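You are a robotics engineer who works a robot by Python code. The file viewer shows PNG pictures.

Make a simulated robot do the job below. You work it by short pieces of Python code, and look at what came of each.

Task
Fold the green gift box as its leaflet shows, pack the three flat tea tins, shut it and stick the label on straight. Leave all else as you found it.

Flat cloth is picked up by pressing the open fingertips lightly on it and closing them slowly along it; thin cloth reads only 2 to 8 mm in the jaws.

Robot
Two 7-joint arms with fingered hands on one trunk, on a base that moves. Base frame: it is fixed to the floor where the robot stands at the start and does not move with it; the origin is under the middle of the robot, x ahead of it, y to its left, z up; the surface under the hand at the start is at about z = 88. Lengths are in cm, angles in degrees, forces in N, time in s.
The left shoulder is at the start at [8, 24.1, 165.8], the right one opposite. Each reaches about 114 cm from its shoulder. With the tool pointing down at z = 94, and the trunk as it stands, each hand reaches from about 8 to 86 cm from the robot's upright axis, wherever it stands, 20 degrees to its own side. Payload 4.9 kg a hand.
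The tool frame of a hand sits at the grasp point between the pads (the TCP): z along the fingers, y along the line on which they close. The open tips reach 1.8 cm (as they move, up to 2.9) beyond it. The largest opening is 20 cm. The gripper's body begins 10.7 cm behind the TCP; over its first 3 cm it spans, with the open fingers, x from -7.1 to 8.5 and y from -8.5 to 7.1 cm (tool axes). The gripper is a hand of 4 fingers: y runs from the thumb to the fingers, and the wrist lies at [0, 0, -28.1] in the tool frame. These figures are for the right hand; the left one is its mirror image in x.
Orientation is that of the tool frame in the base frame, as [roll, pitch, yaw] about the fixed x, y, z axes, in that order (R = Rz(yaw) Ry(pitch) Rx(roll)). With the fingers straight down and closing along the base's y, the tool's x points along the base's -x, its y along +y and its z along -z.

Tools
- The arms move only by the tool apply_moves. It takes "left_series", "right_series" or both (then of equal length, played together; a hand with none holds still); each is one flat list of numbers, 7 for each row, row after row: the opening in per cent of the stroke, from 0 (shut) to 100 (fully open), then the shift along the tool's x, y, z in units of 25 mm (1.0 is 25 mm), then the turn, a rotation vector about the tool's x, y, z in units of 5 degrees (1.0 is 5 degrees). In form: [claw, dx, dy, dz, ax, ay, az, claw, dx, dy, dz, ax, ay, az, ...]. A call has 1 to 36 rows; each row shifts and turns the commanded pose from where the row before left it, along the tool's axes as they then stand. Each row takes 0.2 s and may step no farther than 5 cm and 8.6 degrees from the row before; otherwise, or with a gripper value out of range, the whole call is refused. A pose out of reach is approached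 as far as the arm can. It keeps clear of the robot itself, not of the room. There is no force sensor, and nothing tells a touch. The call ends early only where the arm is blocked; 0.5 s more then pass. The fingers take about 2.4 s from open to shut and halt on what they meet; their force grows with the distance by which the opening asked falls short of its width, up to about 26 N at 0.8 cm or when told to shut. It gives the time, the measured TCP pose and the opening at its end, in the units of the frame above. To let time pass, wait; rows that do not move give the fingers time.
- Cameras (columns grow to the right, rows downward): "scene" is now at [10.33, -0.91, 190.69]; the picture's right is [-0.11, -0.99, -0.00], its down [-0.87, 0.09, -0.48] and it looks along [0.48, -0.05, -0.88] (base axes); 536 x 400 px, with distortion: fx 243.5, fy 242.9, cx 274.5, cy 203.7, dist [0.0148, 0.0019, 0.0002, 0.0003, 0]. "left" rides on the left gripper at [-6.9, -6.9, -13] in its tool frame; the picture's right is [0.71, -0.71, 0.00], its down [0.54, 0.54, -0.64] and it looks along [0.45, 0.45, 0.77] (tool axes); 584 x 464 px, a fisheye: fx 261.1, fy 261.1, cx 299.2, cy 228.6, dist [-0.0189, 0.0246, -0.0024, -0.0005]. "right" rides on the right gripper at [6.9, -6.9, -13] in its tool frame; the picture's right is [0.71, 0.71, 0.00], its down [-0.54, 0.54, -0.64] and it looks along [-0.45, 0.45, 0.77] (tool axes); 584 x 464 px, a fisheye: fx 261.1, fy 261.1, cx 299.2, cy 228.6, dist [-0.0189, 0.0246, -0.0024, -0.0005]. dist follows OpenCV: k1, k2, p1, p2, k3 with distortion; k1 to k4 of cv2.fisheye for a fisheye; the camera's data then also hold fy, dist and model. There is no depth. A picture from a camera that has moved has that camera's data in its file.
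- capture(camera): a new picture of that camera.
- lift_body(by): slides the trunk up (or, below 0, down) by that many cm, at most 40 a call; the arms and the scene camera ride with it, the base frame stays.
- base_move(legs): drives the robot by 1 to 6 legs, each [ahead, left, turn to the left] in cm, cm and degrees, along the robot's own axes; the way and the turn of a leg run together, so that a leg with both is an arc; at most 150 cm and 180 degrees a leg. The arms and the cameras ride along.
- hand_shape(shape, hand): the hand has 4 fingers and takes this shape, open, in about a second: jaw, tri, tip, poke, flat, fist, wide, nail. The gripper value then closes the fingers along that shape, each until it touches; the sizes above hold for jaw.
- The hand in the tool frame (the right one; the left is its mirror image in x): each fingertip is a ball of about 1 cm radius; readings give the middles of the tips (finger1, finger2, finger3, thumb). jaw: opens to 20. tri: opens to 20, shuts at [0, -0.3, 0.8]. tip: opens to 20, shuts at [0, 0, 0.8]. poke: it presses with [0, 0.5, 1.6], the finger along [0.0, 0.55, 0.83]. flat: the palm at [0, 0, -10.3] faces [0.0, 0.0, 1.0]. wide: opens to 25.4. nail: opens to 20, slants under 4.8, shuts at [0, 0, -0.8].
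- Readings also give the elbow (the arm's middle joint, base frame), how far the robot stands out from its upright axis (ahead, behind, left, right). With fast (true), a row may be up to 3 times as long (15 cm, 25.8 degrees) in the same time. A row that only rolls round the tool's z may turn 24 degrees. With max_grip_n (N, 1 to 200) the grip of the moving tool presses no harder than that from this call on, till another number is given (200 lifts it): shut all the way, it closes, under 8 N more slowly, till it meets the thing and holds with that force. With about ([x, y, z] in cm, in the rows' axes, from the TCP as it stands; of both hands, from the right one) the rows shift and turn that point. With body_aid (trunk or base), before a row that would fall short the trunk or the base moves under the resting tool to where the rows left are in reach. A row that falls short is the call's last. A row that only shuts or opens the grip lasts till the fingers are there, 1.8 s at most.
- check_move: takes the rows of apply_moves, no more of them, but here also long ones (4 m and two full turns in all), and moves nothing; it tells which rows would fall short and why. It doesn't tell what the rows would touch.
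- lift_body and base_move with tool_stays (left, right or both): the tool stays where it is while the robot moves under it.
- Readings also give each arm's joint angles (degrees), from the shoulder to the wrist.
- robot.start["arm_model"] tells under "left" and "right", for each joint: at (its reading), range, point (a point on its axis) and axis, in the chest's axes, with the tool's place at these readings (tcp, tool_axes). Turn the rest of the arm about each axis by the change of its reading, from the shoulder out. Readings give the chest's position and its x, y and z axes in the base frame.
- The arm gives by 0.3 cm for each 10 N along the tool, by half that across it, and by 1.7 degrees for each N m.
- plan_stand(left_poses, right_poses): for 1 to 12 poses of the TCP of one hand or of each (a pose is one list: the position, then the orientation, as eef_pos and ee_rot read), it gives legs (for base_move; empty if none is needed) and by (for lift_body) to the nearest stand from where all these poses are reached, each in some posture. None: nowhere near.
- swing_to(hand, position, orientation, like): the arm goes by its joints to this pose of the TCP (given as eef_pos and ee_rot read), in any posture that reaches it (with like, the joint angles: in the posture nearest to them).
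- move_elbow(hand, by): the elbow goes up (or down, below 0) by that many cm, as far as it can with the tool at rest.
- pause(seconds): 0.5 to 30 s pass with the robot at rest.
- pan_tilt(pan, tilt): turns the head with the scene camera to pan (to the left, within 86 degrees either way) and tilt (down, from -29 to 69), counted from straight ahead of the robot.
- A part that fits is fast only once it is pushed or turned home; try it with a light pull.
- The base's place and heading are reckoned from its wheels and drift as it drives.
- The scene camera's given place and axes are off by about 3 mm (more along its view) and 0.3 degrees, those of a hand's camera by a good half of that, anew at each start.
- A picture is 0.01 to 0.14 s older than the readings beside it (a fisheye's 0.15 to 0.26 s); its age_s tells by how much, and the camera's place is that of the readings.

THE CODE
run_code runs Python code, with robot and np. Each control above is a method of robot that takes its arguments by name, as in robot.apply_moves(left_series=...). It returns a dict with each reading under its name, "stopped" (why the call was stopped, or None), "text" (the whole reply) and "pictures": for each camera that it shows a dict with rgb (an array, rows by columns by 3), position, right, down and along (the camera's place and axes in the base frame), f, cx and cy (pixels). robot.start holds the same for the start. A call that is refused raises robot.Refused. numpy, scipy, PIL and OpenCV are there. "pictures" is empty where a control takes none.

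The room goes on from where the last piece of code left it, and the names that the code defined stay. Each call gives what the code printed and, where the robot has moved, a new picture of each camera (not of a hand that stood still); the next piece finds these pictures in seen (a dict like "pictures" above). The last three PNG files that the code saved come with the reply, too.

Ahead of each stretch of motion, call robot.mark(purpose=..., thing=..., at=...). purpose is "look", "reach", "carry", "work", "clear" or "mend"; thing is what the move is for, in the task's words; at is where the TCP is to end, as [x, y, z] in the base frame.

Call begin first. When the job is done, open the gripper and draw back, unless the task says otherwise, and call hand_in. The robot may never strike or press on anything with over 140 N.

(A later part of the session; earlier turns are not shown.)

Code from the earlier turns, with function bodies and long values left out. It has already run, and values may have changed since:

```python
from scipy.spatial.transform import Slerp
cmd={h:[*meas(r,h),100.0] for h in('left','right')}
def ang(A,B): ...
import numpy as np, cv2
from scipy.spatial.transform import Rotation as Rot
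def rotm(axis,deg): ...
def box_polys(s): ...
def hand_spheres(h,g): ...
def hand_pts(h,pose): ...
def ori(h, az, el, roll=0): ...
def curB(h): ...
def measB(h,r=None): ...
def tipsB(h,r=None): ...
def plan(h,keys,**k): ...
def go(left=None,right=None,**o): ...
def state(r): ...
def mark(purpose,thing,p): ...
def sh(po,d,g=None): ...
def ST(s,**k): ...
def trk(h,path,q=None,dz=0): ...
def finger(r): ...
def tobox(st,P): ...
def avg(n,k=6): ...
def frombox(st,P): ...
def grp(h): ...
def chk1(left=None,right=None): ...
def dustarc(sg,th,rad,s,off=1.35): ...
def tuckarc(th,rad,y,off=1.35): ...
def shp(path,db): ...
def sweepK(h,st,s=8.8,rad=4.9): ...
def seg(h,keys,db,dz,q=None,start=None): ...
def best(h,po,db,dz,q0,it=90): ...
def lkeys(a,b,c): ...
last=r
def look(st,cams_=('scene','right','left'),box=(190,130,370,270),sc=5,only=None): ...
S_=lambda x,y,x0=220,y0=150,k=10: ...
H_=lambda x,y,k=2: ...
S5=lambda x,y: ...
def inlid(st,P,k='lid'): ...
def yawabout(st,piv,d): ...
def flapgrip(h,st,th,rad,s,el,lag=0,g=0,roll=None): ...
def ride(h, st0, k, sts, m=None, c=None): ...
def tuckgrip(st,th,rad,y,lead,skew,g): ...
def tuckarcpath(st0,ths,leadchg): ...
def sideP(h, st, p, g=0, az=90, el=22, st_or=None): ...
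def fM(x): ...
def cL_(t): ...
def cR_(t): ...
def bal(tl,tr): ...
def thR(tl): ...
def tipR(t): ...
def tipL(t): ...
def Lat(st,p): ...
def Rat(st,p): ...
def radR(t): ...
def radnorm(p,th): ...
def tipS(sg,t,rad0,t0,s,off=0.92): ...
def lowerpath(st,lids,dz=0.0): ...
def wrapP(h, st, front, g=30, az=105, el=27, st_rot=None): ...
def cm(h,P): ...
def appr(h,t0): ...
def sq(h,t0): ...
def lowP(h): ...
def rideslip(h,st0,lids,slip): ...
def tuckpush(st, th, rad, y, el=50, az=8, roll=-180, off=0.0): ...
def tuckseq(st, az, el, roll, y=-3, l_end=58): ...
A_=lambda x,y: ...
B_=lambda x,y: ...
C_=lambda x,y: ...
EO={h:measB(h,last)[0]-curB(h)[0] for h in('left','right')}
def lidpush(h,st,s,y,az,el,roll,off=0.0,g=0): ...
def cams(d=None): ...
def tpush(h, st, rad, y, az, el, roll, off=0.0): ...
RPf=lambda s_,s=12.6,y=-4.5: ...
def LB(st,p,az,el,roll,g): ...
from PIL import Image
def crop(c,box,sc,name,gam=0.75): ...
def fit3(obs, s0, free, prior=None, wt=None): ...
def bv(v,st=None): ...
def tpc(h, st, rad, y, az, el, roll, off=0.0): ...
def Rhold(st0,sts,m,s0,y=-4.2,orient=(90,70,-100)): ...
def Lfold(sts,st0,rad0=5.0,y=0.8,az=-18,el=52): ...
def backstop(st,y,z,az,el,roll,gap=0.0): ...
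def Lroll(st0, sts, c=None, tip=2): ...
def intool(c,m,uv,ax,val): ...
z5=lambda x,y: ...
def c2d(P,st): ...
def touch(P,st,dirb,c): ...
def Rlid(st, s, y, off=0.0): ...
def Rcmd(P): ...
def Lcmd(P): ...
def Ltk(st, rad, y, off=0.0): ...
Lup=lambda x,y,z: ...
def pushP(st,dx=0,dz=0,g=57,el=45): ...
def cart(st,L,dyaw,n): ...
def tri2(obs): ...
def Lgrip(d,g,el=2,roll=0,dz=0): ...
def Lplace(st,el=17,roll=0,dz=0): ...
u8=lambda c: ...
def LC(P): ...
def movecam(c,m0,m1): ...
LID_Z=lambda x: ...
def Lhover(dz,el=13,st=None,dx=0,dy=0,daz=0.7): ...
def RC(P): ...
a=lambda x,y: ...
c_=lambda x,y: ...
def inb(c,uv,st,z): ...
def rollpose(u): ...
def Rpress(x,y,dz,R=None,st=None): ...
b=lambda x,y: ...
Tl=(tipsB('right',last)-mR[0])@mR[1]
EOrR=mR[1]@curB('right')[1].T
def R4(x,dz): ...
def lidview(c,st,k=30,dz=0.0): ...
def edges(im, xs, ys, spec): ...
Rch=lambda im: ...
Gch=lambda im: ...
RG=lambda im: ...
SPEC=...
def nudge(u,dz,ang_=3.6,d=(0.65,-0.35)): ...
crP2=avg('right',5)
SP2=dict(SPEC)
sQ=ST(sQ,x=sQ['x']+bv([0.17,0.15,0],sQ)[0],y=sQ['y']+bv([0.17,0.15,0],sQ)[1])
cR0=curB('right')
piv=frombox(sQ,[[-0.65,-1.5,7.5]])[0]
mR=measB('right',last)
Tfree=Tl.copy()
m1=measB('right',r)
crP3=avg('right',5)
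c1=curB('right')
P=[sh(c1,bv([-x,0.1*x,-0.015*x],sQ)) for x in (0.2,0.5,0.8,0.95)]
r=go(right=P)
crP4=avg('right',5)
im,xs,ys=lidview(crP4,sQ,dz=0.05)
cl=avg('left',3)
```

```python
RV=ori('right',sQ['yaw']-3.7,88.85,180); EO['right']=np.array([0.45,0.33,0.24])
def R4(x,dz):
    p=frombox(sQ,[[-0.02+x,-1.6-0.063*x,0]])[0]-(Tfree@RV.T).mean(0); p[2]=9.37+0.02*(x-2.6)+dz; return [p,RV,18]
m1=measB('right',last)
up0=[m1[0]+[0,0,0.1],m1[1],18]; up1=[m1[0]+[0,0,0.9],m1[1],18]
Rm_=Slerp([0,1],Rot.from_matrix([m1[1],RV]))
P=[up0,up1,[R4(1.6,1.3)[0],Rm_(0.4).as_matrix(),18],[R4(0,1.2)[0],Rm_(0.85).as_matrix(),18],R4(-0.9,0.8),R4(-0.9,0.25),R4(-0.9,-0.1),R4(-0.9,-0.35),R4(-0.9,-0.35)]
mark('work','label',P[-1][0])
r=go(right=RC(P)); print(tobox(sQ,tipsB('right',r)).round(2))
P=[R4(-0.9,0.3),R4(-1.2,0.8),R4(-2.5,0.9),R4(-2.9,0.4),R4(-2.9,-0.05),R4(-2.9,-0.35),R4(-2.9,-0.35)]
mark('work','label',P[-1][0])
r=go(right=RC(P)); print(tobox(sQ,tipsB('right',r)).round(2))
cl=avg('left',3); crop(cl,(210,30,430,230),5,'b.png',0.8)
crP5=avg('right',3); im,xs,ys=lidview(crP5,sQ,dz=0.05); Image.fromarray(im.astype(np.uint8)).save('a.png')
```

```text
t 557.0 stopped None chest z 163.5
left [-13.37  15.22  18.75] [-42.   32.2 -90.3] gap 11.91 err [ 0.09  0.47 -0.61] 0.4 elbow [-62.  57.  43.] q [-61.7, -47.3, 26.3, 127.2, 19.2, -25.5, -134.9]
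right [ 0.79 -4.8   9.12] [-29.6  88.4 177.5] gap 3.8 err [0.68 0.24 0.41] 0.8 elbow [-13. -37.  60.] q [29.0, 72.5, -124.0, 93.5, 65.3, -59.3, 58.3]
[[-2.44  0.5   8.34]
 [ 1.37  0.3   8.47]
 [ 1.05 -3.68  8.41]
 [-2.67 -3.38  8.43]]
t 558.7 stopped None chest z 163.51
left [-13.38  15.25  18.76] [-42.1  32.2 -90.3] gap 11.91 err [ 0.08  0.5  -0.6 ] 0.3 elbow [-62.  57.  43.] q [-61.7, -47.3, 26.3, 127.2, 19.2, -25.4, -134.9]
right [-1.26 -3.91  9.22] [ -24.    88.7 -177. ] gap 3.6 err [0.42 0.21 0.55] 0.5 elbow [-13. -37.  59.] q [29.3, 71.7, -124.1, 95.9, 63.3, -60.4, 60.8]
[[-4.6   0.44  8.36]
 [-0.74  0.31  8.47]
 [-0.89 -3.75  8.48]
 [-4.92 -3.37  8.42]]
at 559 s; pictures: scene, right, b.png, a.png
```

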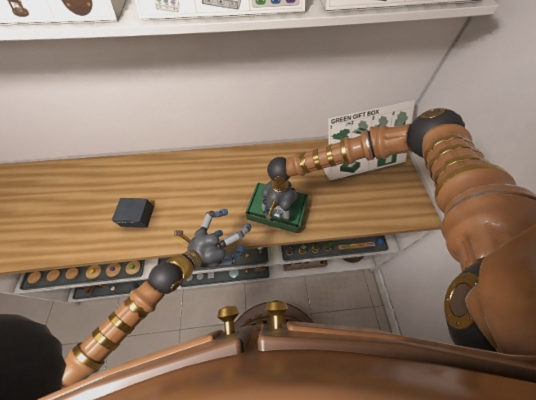

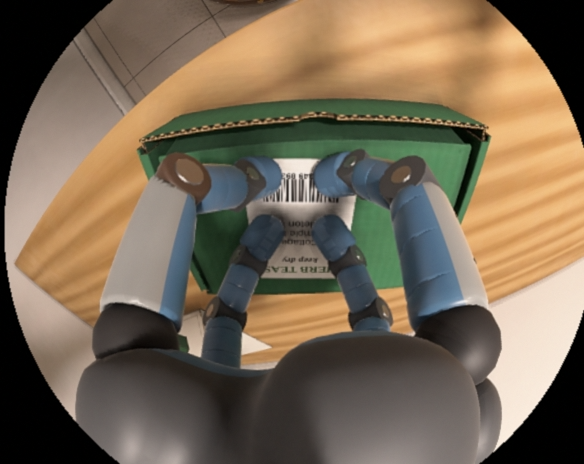

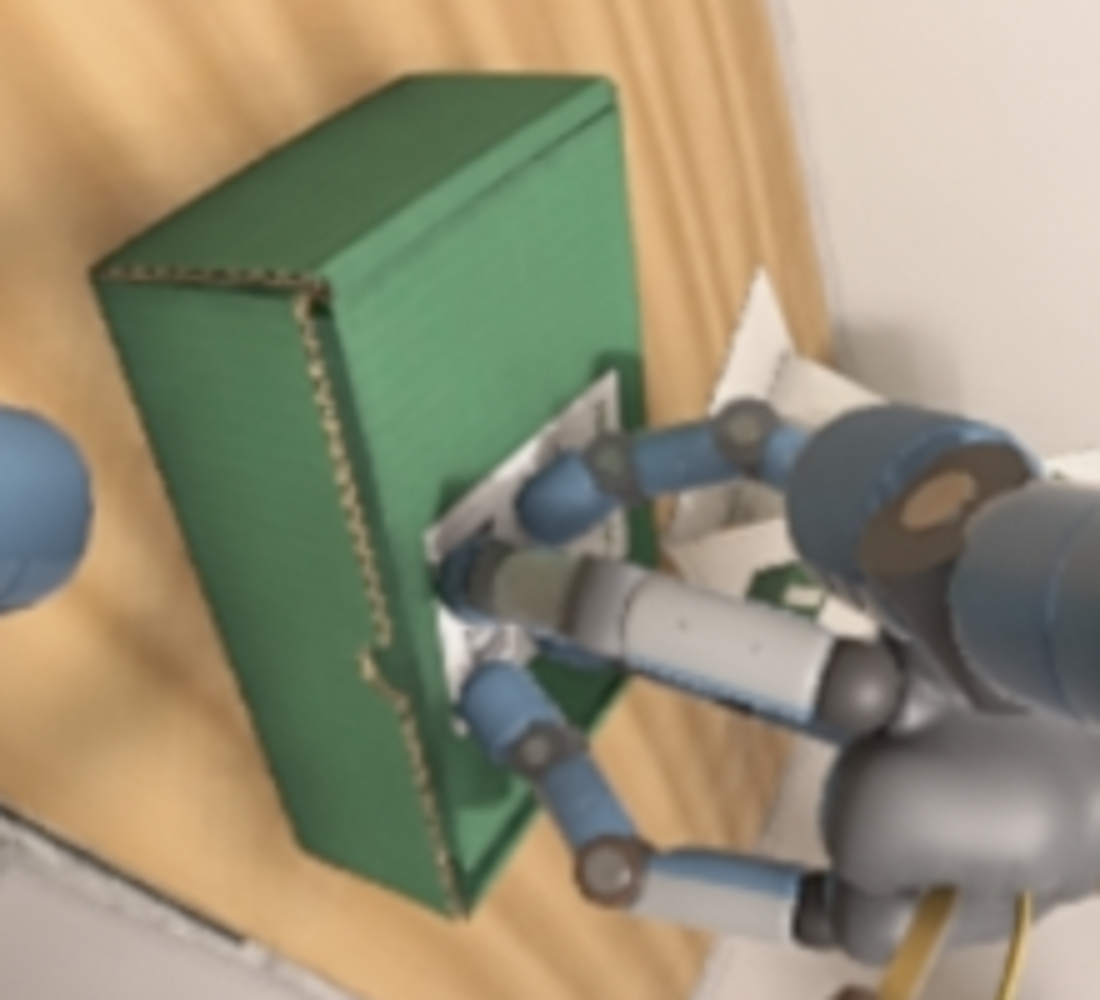

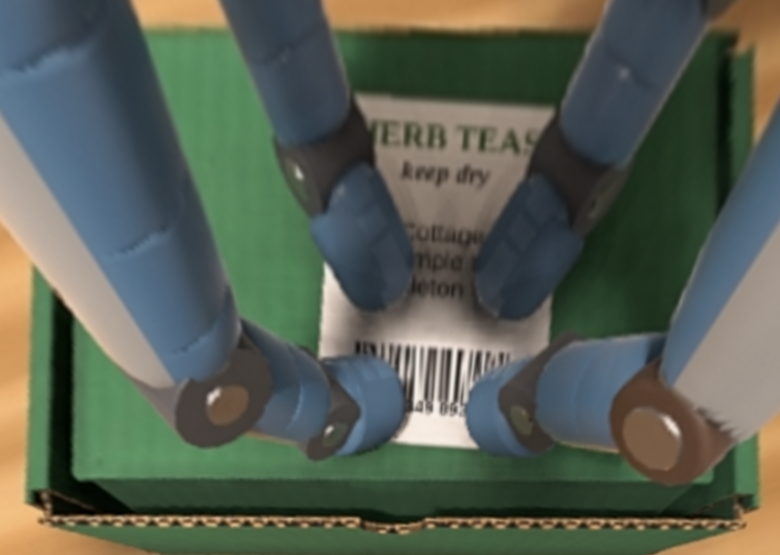

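```python
import inspect
CC=look(sQ,only=[])
state(last)
print(tobox(sQ,tipsB('left')),tobox(sQ,tipsB('right')))
print({k:np.round(tobox(sQ,v),1).tolist() for k,v in box_polys(sQ).items() if k in('front','back','lid','tuck','sideL','sideR')})
```

```text
t 558.7 stopped None chest z 163.51
left [-13.38  15.25  18.76] [-42.1  32.2 -90.3] gap 11.91 err [ 0.08  0.5  -0.6 ] 0.3 elbow [-62.  57.  43.] q [-61.7, -47.3, 26.3, 127.2, 19.2, -25.4, -134.9]
right [-1.26 -3.91  9.22] [ -24.    88.7 -177. ] gap 3.6 err [0.42 0.21 0.55] 0.5 elbow [-13. -37.  59.] q [29.3, 71.7, -124.1, 95.9, 63.3, -60.4, 60.8]
[[-21.79776735  16.39811088  14.2       ]
 [-24.95249127   7.10750718  14.19      ]
 [-20.00094987   5.47801716  22.38      ]
 [-16.8849415   14.88264324  22.52      ]] [[-4.60321081  0.44419834  8.36      ]
 [-0.73671592  0.30557184  8.47      ]
 [-0.8900295  -3.75271535  8.48      ]
 [-4.91809284 -3.36813025  8.42      ]]
{'front': [[-7.6, -11.6, 0.2], [-8.3, -11.6, 7.6], [-8.3, 11.6, 7.6], [-7.6, 11.6, 0.2]], 'back': [[7.6, -11.6, 0.2], [7.5, -11.7, 7.5], [7.5, 11.6, 7.5], [7.6, 11.6, 0.2]], 'lid': [[7.5, -10.8, 7.5], [-7.5, -10.8, 7.2], [-7.5, 10.8, 7.2], [7.5, 10.8, 7.5]], 'tuck': [[-7.5, -10.3, 7.2], [-7.3, -10.3, 2.0], [-7.2, -8.8, 0.5], [-7.2, 8.8, 0.5], [-7.3, 10.3, 2.0], [-7.5, 10.3, 7.2]], 'sideL': [[-7.8, 11.9, 0.2], [7.7, 11.9, 0.2], [7.7, 11.9, 7.6], [-7.8, 11.9, 7.6]], 'sideR': [[-7.8, -11.9, 0.2], [7.8, -11.9, 0.2], [7.8, -11.9, 7.6], [-7.8, -11.9, 7.6]]}
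at 559 s; pictures: a.png, b.png, c.png
```

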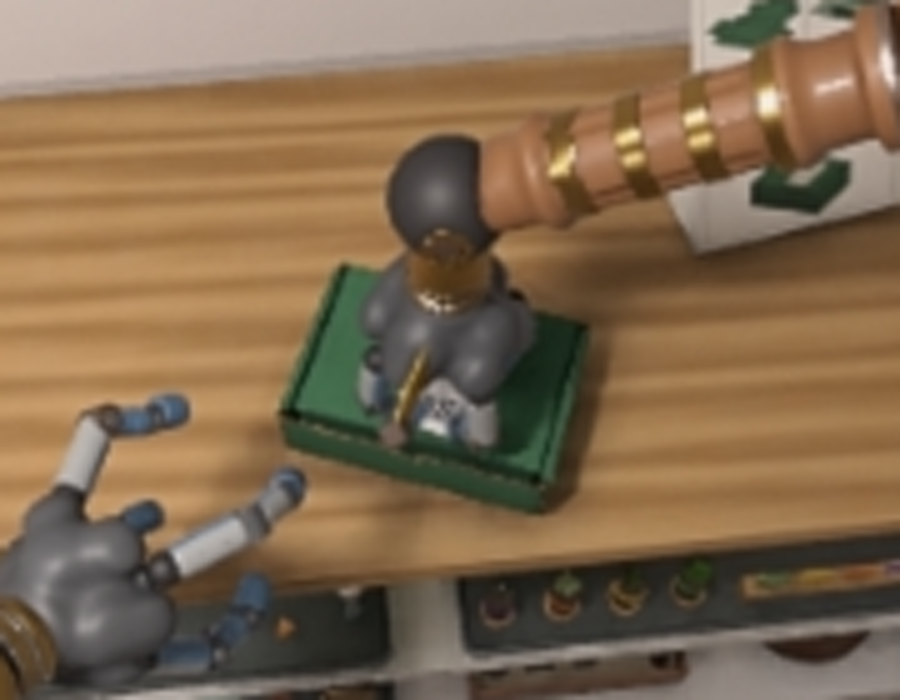

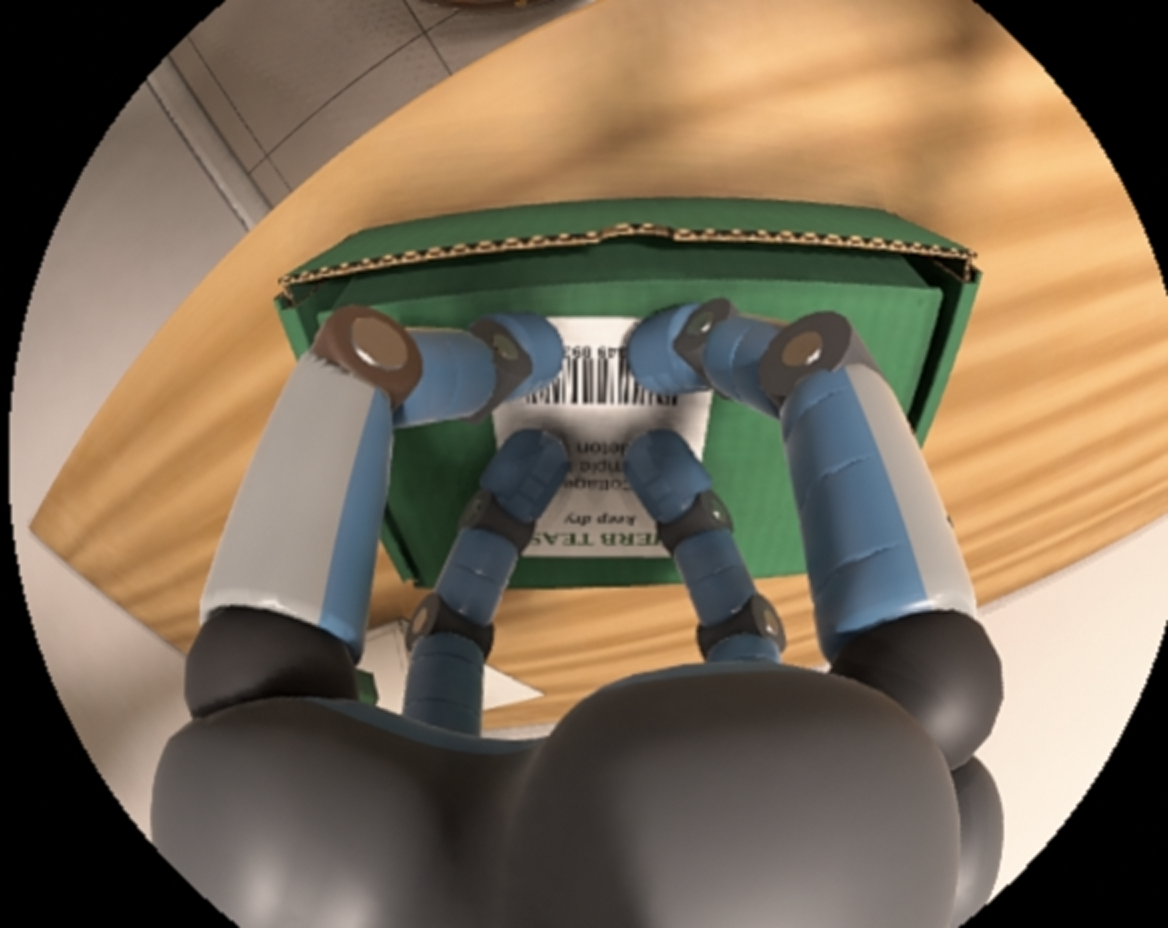

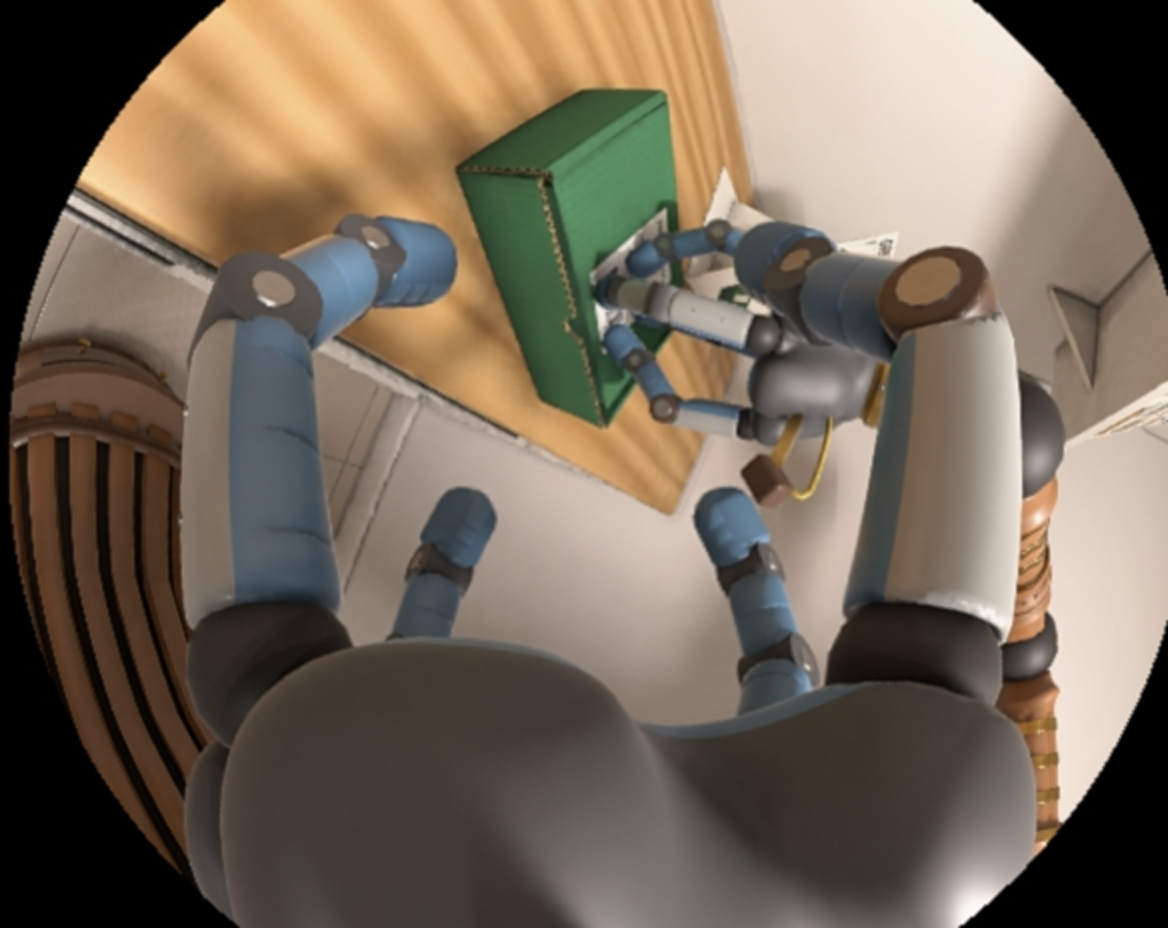

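```python
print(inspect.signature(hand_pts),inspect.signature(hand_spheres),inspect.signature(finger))
for g in (100,85,80,75):
    C,r=hand_pts('right',[np.zeros(3),np.eye(3),g])
    m=(np.abs(C[:,0])<0.5)&(C[:,1]>4)
    print(g,np.c_[C[m][:,1:],r[m]].round(1).tolist())
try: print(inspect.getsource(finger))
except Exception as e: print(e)
# target orientation: tool z down, tool y along box +x
ex=bv([1,0,0],sQ); Rs=np.stack([np.cross(ex,[0,0,-1]),ex,[0,0,-1]],1)
print('turn',ang(Rs,curB('right')[1]))
Ps=[frombox(sQ,[[-0.1,0,6.2]])[0],Rs,100]
Q,E,err,mg=trk('right',plan('right',[sh(curB('right'),[0,0,3]),sh(Ps,[0,0,6.5]),Ps]))
print(Q[-1].round(0),err,mg)
print(EO, ang(EOrR,np.eye(3)), curB('right')[0], R4(-2.8,0)[0])
```

```text
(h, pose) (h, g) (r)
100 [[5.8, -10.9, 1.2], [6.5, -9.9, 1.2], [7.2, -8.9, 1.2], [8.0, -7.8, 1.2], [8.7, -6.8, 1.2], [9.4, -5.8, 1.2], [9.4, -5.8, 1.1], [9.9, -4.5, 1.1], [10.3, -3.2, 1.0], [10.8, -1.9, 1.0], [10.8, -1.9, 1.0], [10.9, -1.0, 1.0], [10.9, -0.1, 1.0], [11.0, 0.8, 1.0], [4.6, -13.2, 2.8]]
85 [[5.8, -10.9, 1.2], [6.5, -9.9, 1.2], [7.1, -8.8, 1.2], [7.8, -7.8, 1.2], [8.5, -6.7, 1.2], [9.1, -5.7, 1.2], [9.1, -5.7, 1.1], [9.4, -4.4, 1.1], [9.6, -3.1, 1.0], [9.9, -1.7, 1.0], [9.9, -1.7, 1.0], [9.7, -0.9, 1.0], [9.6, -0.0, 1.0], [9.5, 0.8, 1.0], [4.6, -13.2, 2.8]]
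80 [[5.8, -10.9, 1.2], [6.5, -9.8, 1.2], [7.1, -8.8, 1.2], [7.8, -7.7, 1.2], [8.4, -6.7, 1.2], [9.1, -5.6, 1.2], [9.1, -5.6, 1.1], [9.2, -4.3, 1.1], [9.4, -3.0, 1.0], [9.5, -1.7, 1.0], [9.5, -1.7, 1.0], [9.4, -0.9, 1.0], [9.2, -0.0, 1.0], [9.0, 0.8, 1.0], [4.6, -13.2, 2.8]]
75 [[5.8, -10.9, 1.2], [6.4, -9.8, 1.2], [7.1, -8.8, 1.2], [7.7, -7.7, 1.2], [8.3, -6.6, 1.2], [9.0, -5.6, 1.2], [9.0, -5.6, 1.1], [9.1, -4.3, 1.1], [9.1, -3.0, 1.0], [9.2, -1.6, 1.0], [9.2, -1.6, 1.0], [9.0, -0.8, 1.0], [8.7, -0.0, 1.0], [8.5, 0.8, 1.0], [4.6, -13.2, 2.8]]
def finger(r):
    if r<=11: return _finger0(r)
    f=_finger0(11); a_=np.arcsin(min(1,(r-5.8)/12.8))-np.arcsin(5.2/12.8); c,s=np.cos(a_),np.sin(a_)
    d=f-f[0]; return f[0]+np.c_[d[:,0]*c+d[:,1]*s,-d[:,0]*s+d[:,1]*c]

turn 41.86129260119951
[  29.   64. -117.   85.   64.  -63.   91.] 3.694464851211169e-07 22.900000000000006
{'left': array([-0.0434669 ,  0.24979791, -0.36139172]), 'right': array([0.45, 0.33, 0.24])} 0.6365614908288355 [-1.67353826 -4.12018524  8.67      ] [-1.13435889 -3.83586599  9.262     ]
at 559 s; pictures: none, as the robot has not moved
```

```python
c0=curB('right')
Pup=RC([sh(Ps,[0,0,6.3])])[0]
Pup[2]=100
mark('mend','green gift box',Ps[0])
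keys=[sh(c0,[0,0,1.9],18),[Pup[0],Pup[1],60]]
pa=plan('right',keys,v=2.5)
print(len(pa),chk1(right=pa))
go(right=pa)
r=robot.hand_shape(shape='tip',hand='right'); last=r; cmd['right'][2]=100
state(r); print(r['right_fingertips']); print(tobox(sQ,tipsB('right')).round(2))
CC=look(sQ,only=[])
```

```text
9 every row is in reach
t 561.1 stopped None chest z 163.49
left [-13.35  15.21  18.77] [-42.   32.2 -90.3] gap 11.91 err [ 0.11  0.46 -0.59] 0.4 elbow [-62.  57.  42.] q [-61.6, -47.4, 26.2, 127.5, 19.1, -25.6, -134.9]
right [ 1.88 -3.54 12.18] [-68.4  89.9 180. ] gap 11.48 err [ 0.44  0.37 -0.08] 0.6 elbow [-14. -38.  58.] q [31.4, 69.1, -115.8, 93.8, 65.4, -67.6, 94.6]
t 562.0 stopped None chest z 163.49
left [-13.34  15.21  18.77] [-42.   32.2 -90.3] gap 11.91 err [ 0.12  0.46 -0.59] 0.4 elbow [-62.  57.  42.] q [-61.6, -47.4, 26.2, 127.5, 19.1, -25.6, -134.9]
right [ 1.87 -3.55 12.18] [-68.3  89.9 180. ] gap 19.22 err [ 0.43  0.36 -0.08] 0.6 elbow [-14. -38.  58.] q [31.4, 69.1, -115.8, 93.9, 65.3, -67.6, 94.6]
[[14.25, 0.01, -1.05], [0.0, 10.88, 0.91], [-14.27, -0.01, -1.01], [0.02, -10.78, 0.95]]
[[ -0.19  14.28  13.21]
 [ 10.75   0.06  11.29]
 [ -0.1  -14.25  13.21]
 [-10.91   0.    11.21]]
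at 562 s; pictures: scene, right, a.png, b.png, c.png
```

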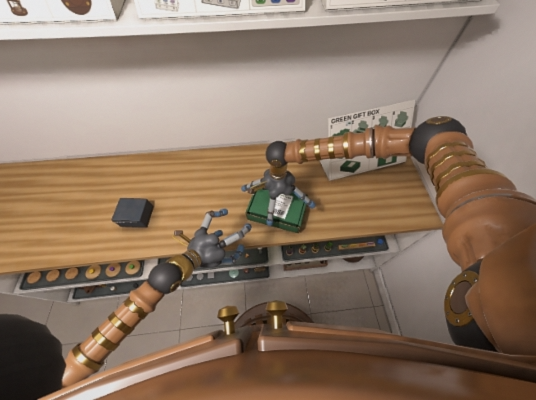

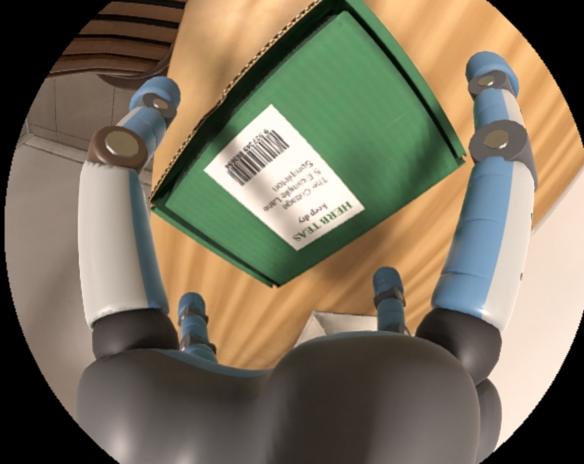

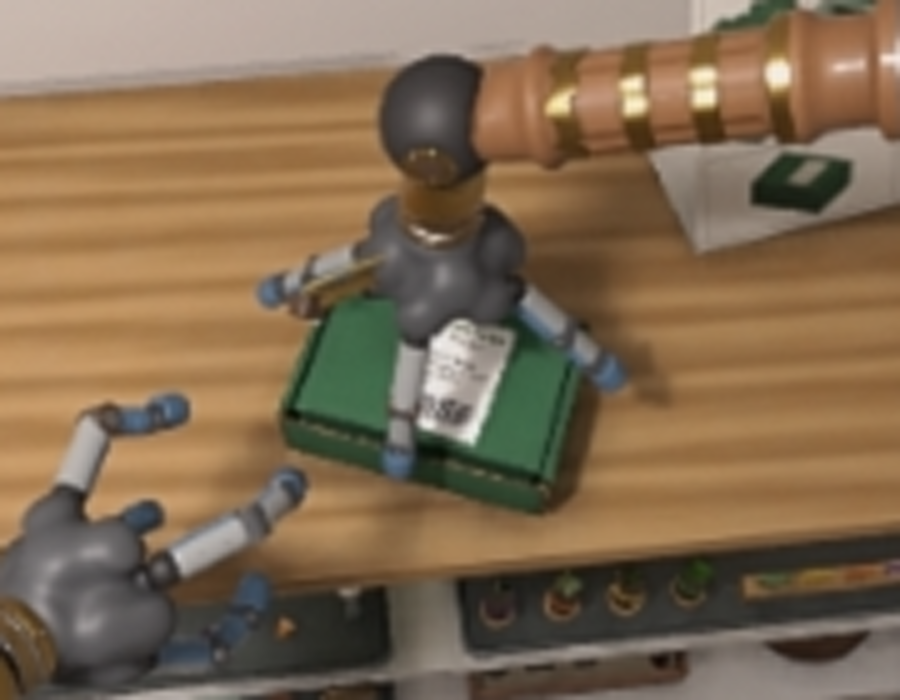

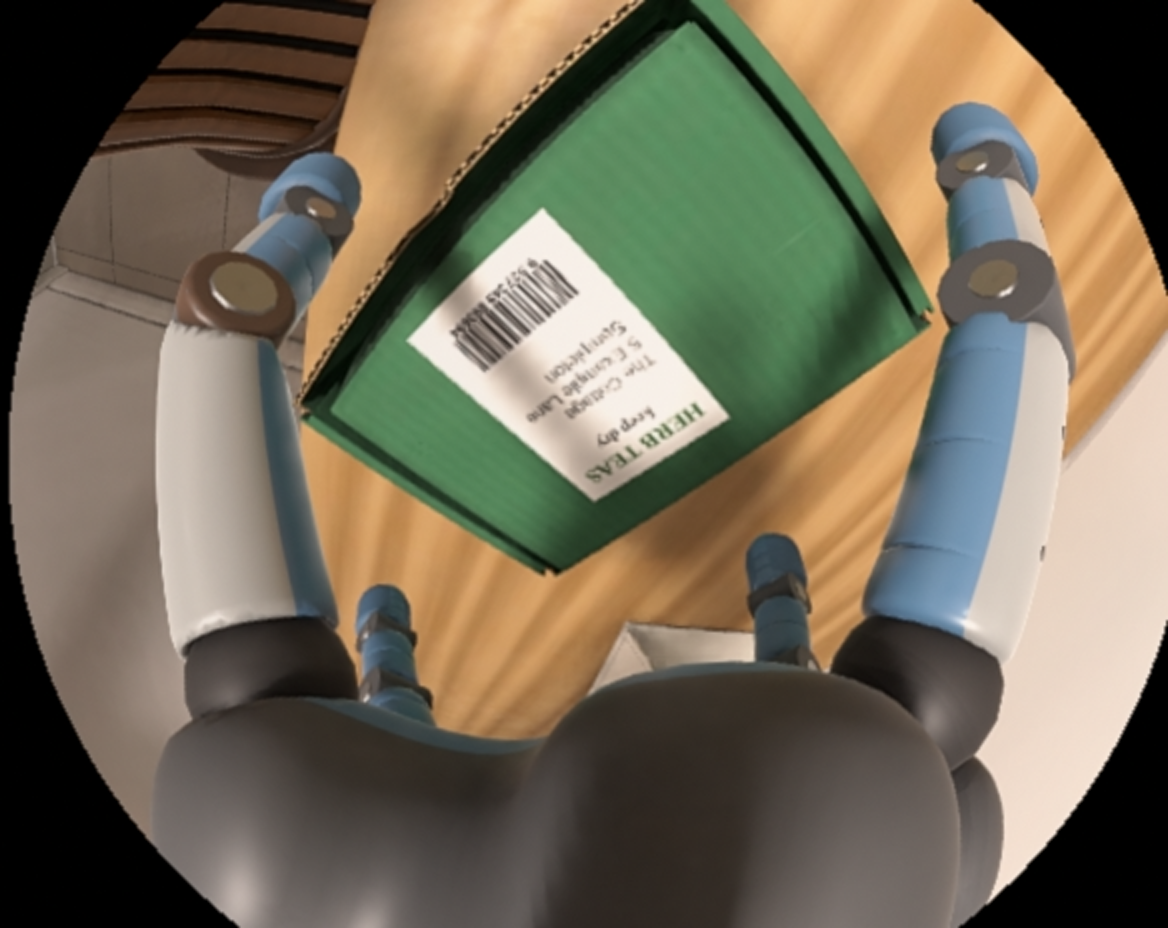

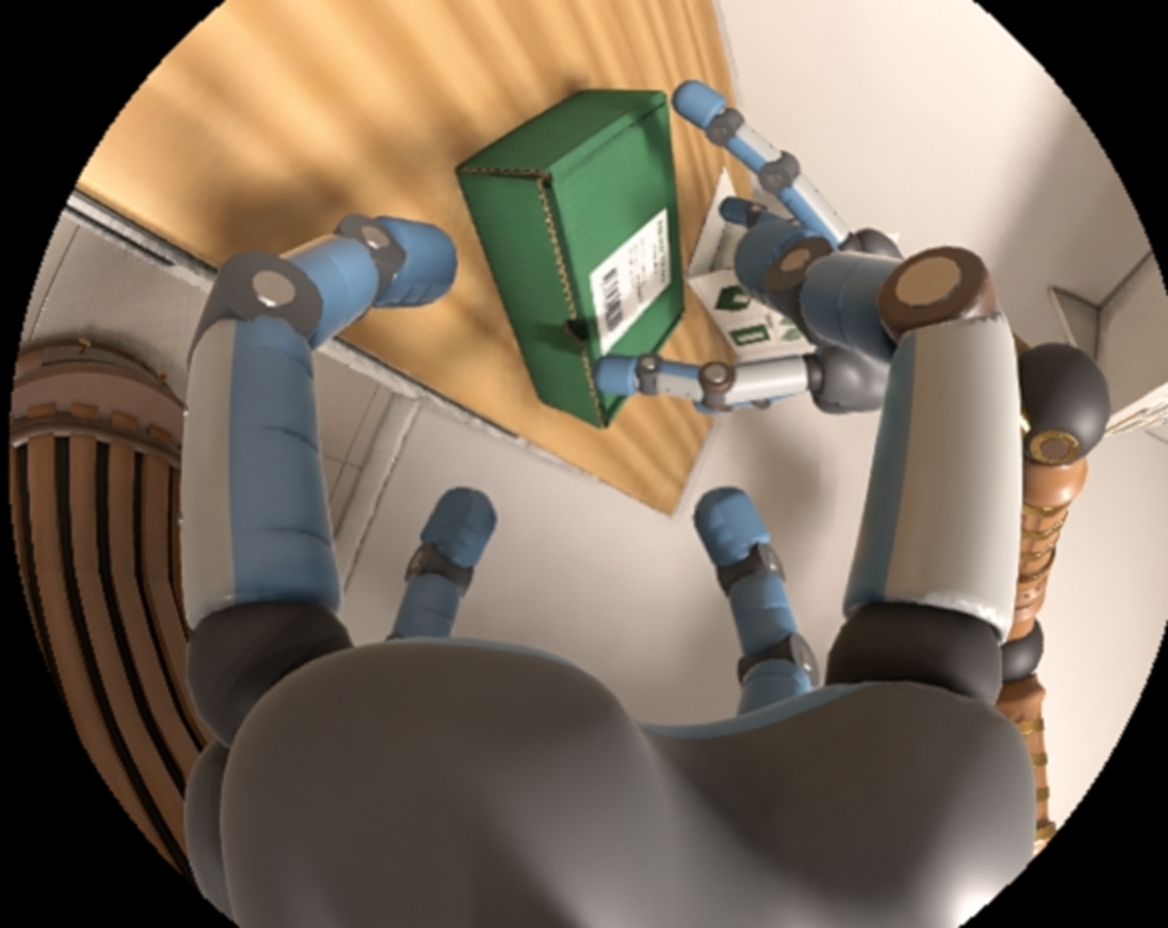

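```python
c0=curB('right')
Pd=sh(c0,[0,0,-5.5],98)
pa=plan('right',[sh(c0,[0,0,-5.2],99),sh(Pd,[0,0,0],93)],v=2.2,dg=5)
go(right=pa+[sh(Pd,[0,0,0],86),sh(Pd,[0,0,0],80),sh(Pd,[0,0,0],76),sh(Pd,[0,0,0],74),sh(Pd,[0,0,0],74),sh(Pd,[0,0,0],74)],max_grip_n=10)
print(last['right_fingertips']); print(tobox(sQ,tipsB('right')).round(2))
CC=look(sQ,only=[])
```

```text
t 564.5 stopped None chest z 163.53
left [-13.35  15.21  18.76] [-42.   32.2 -90.3] gap 11.91 err [ 0.11  0.46 -0.6 ] 0.4 elbow [-62.  57.  42.] q [-61.6, -47.4, 26.2, 127.4, 19.1, -25.6, -134.9]
right [ 1.88 -3.82  6.82] [-68.3  89.9 180. ] gap 14.97 err [0.44 0.09 0.06] 0.6 elbow [-15. -36.  55.] q [29.7, 65.2, -117.9, 87.4, 63.3, -63.7, 92.6]
[[12.99, -0.07, -0.1], [-0.02, 8.32, 0.89], [-12.96, 0.02, -0.14], [0.0, -8.7, 0.91]]
[[ -0.14  12.77   6.9 ]
 [  8.3   -0.21   5.94]
 [  0.05 -13.18   6.98]
 [ -8.72  -0.25   5.89]]
at 565 s; pictures: scene, right, a.png, b.png, c.png
```

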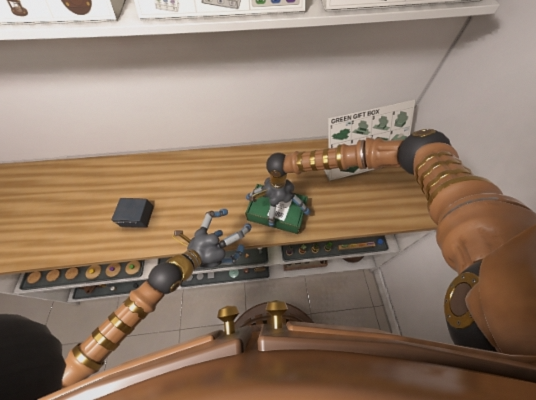

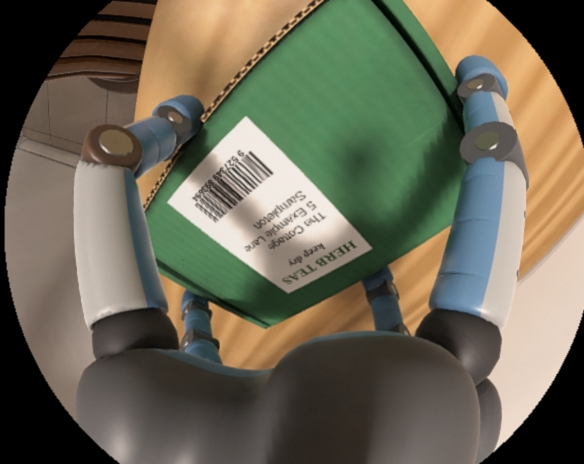

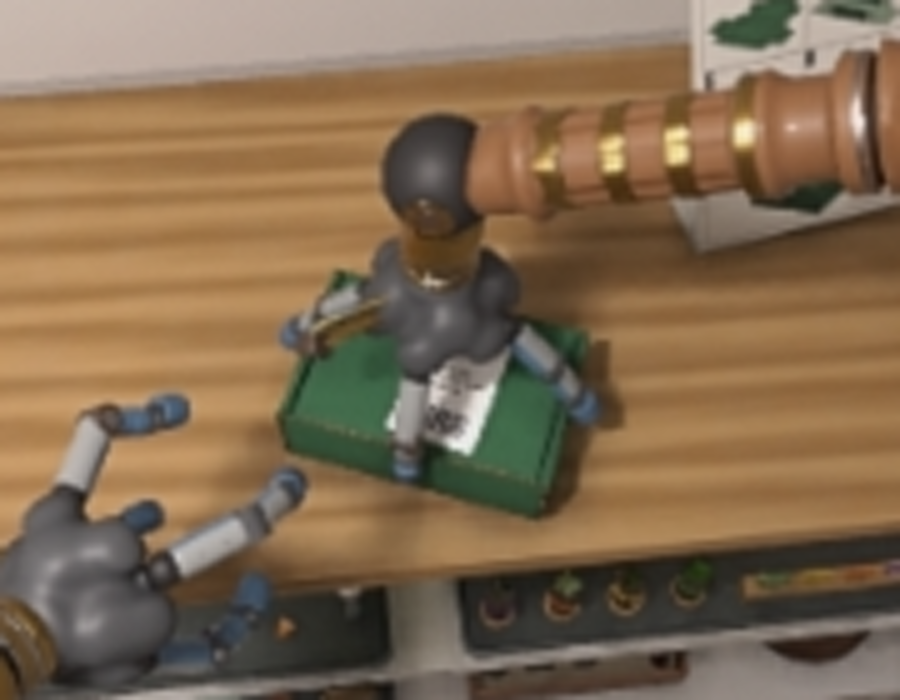

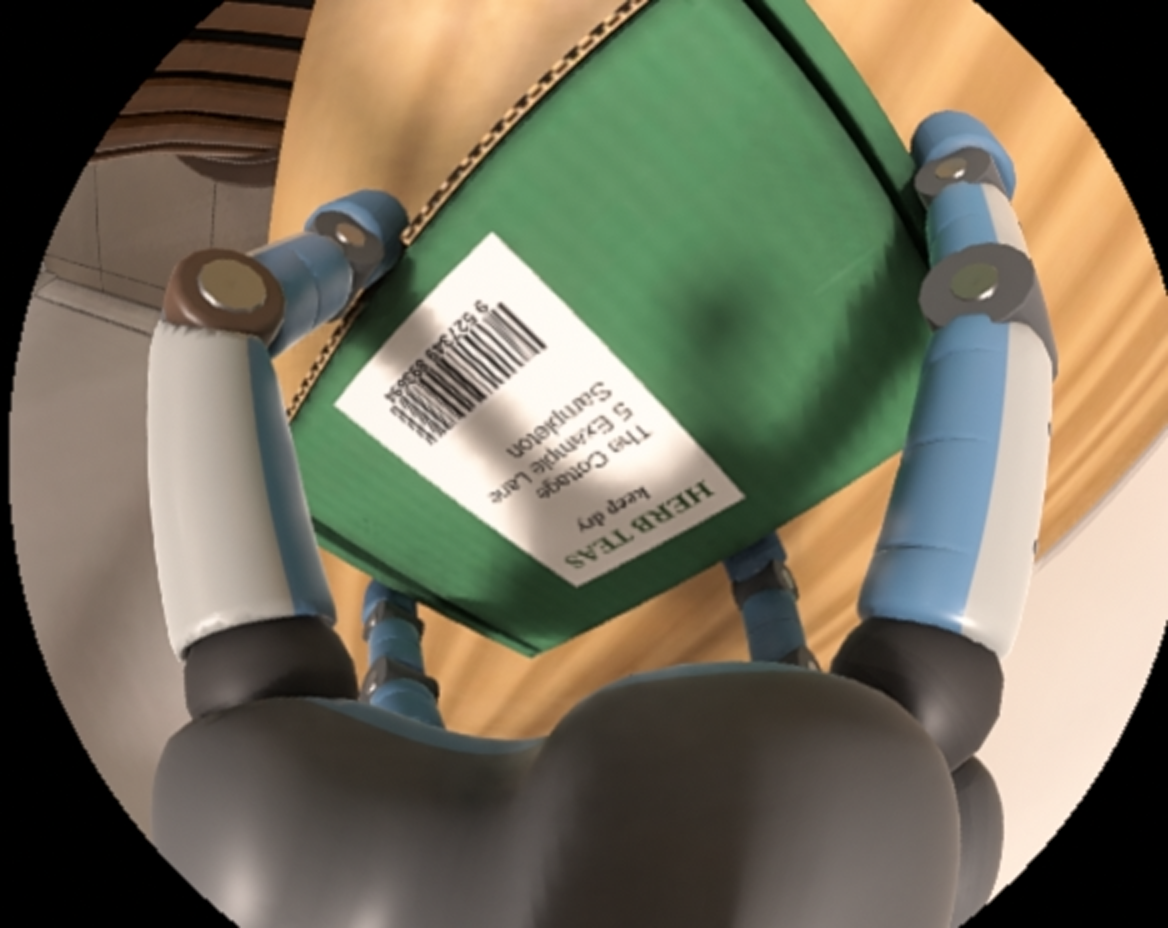

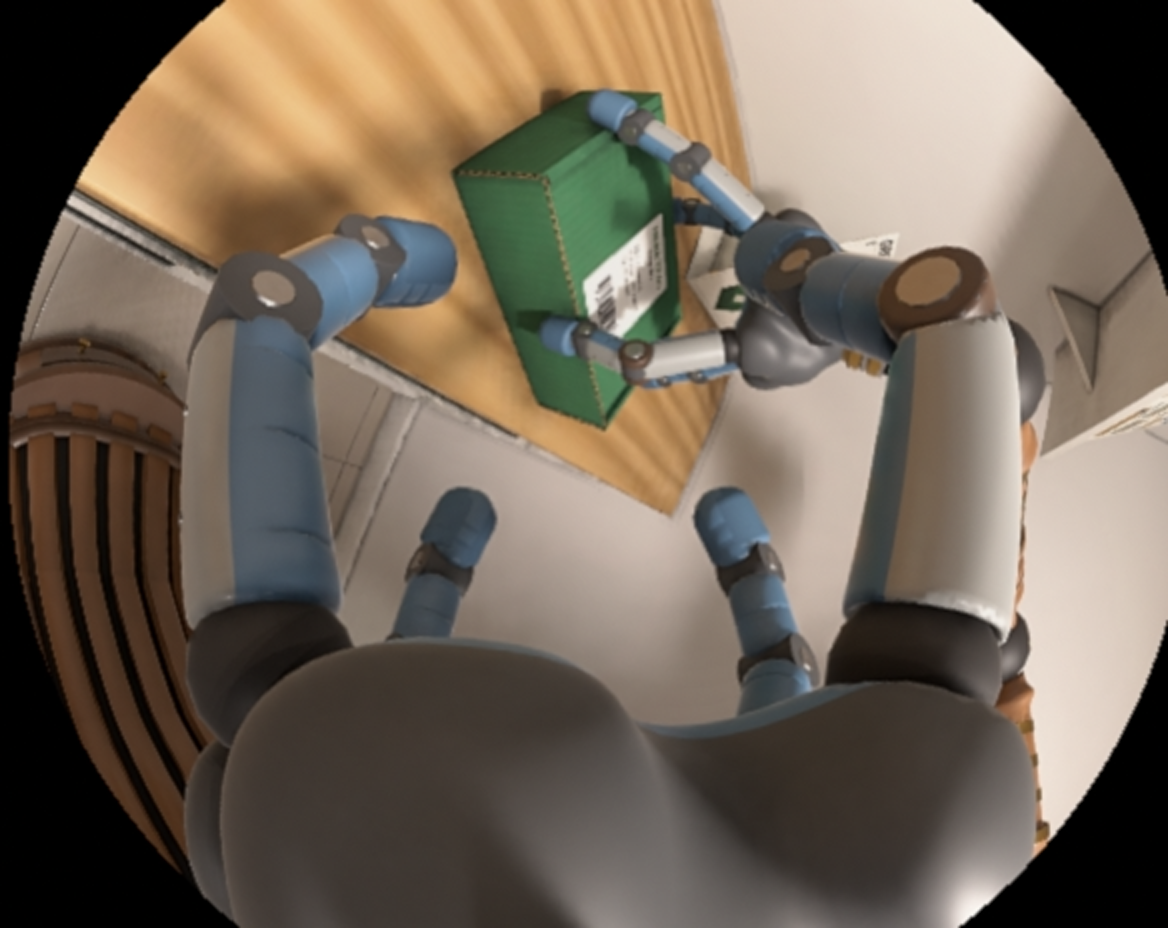

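```python
c0=curB('right')
mark('clear','green gift box',c0[0]+np.array([0,0,12]))
go(right=[sh(c0,[0,0,0],80),sh(c0,[0,0,0],88),sh(c0,[0,0,0],96),sh(c0,[0,0,0],100)])
print(tobox(sQ,tipsB('right')).round(2))
CC=look(sQ,only=[])
```

```text
t 566.0 stopped None chest z 163.53
left [-13.35  15.21  18.78] [-42.   32.2 -90.3] gap 11.91 err [ 0.11  0.46 -0.58] 0.4 elbow [-62.  57.  42.] q [-61.6, -47.4, 26.2, 127.4, 19.1, -25.6, -134.9]
right [ 1.87 -3.81  6.82] [-68.3  89.9 180. ] gap 15.61 err [0.43 0.11 0.06] 0.6 elbow [-15. -36.  55.] q [29.7, 65.1, -117.9, 87.4, 63.3, -63.7, 92.5]
[[ -0.09  13.     7.  ]
 [  8.53  -0.19   5.92]
 [  0.04 -13.46   7.03]
 [ -9.03  -0.29   5.87]]
at 566 s; pictures: scene, right, a.png, b.png, c.png
```

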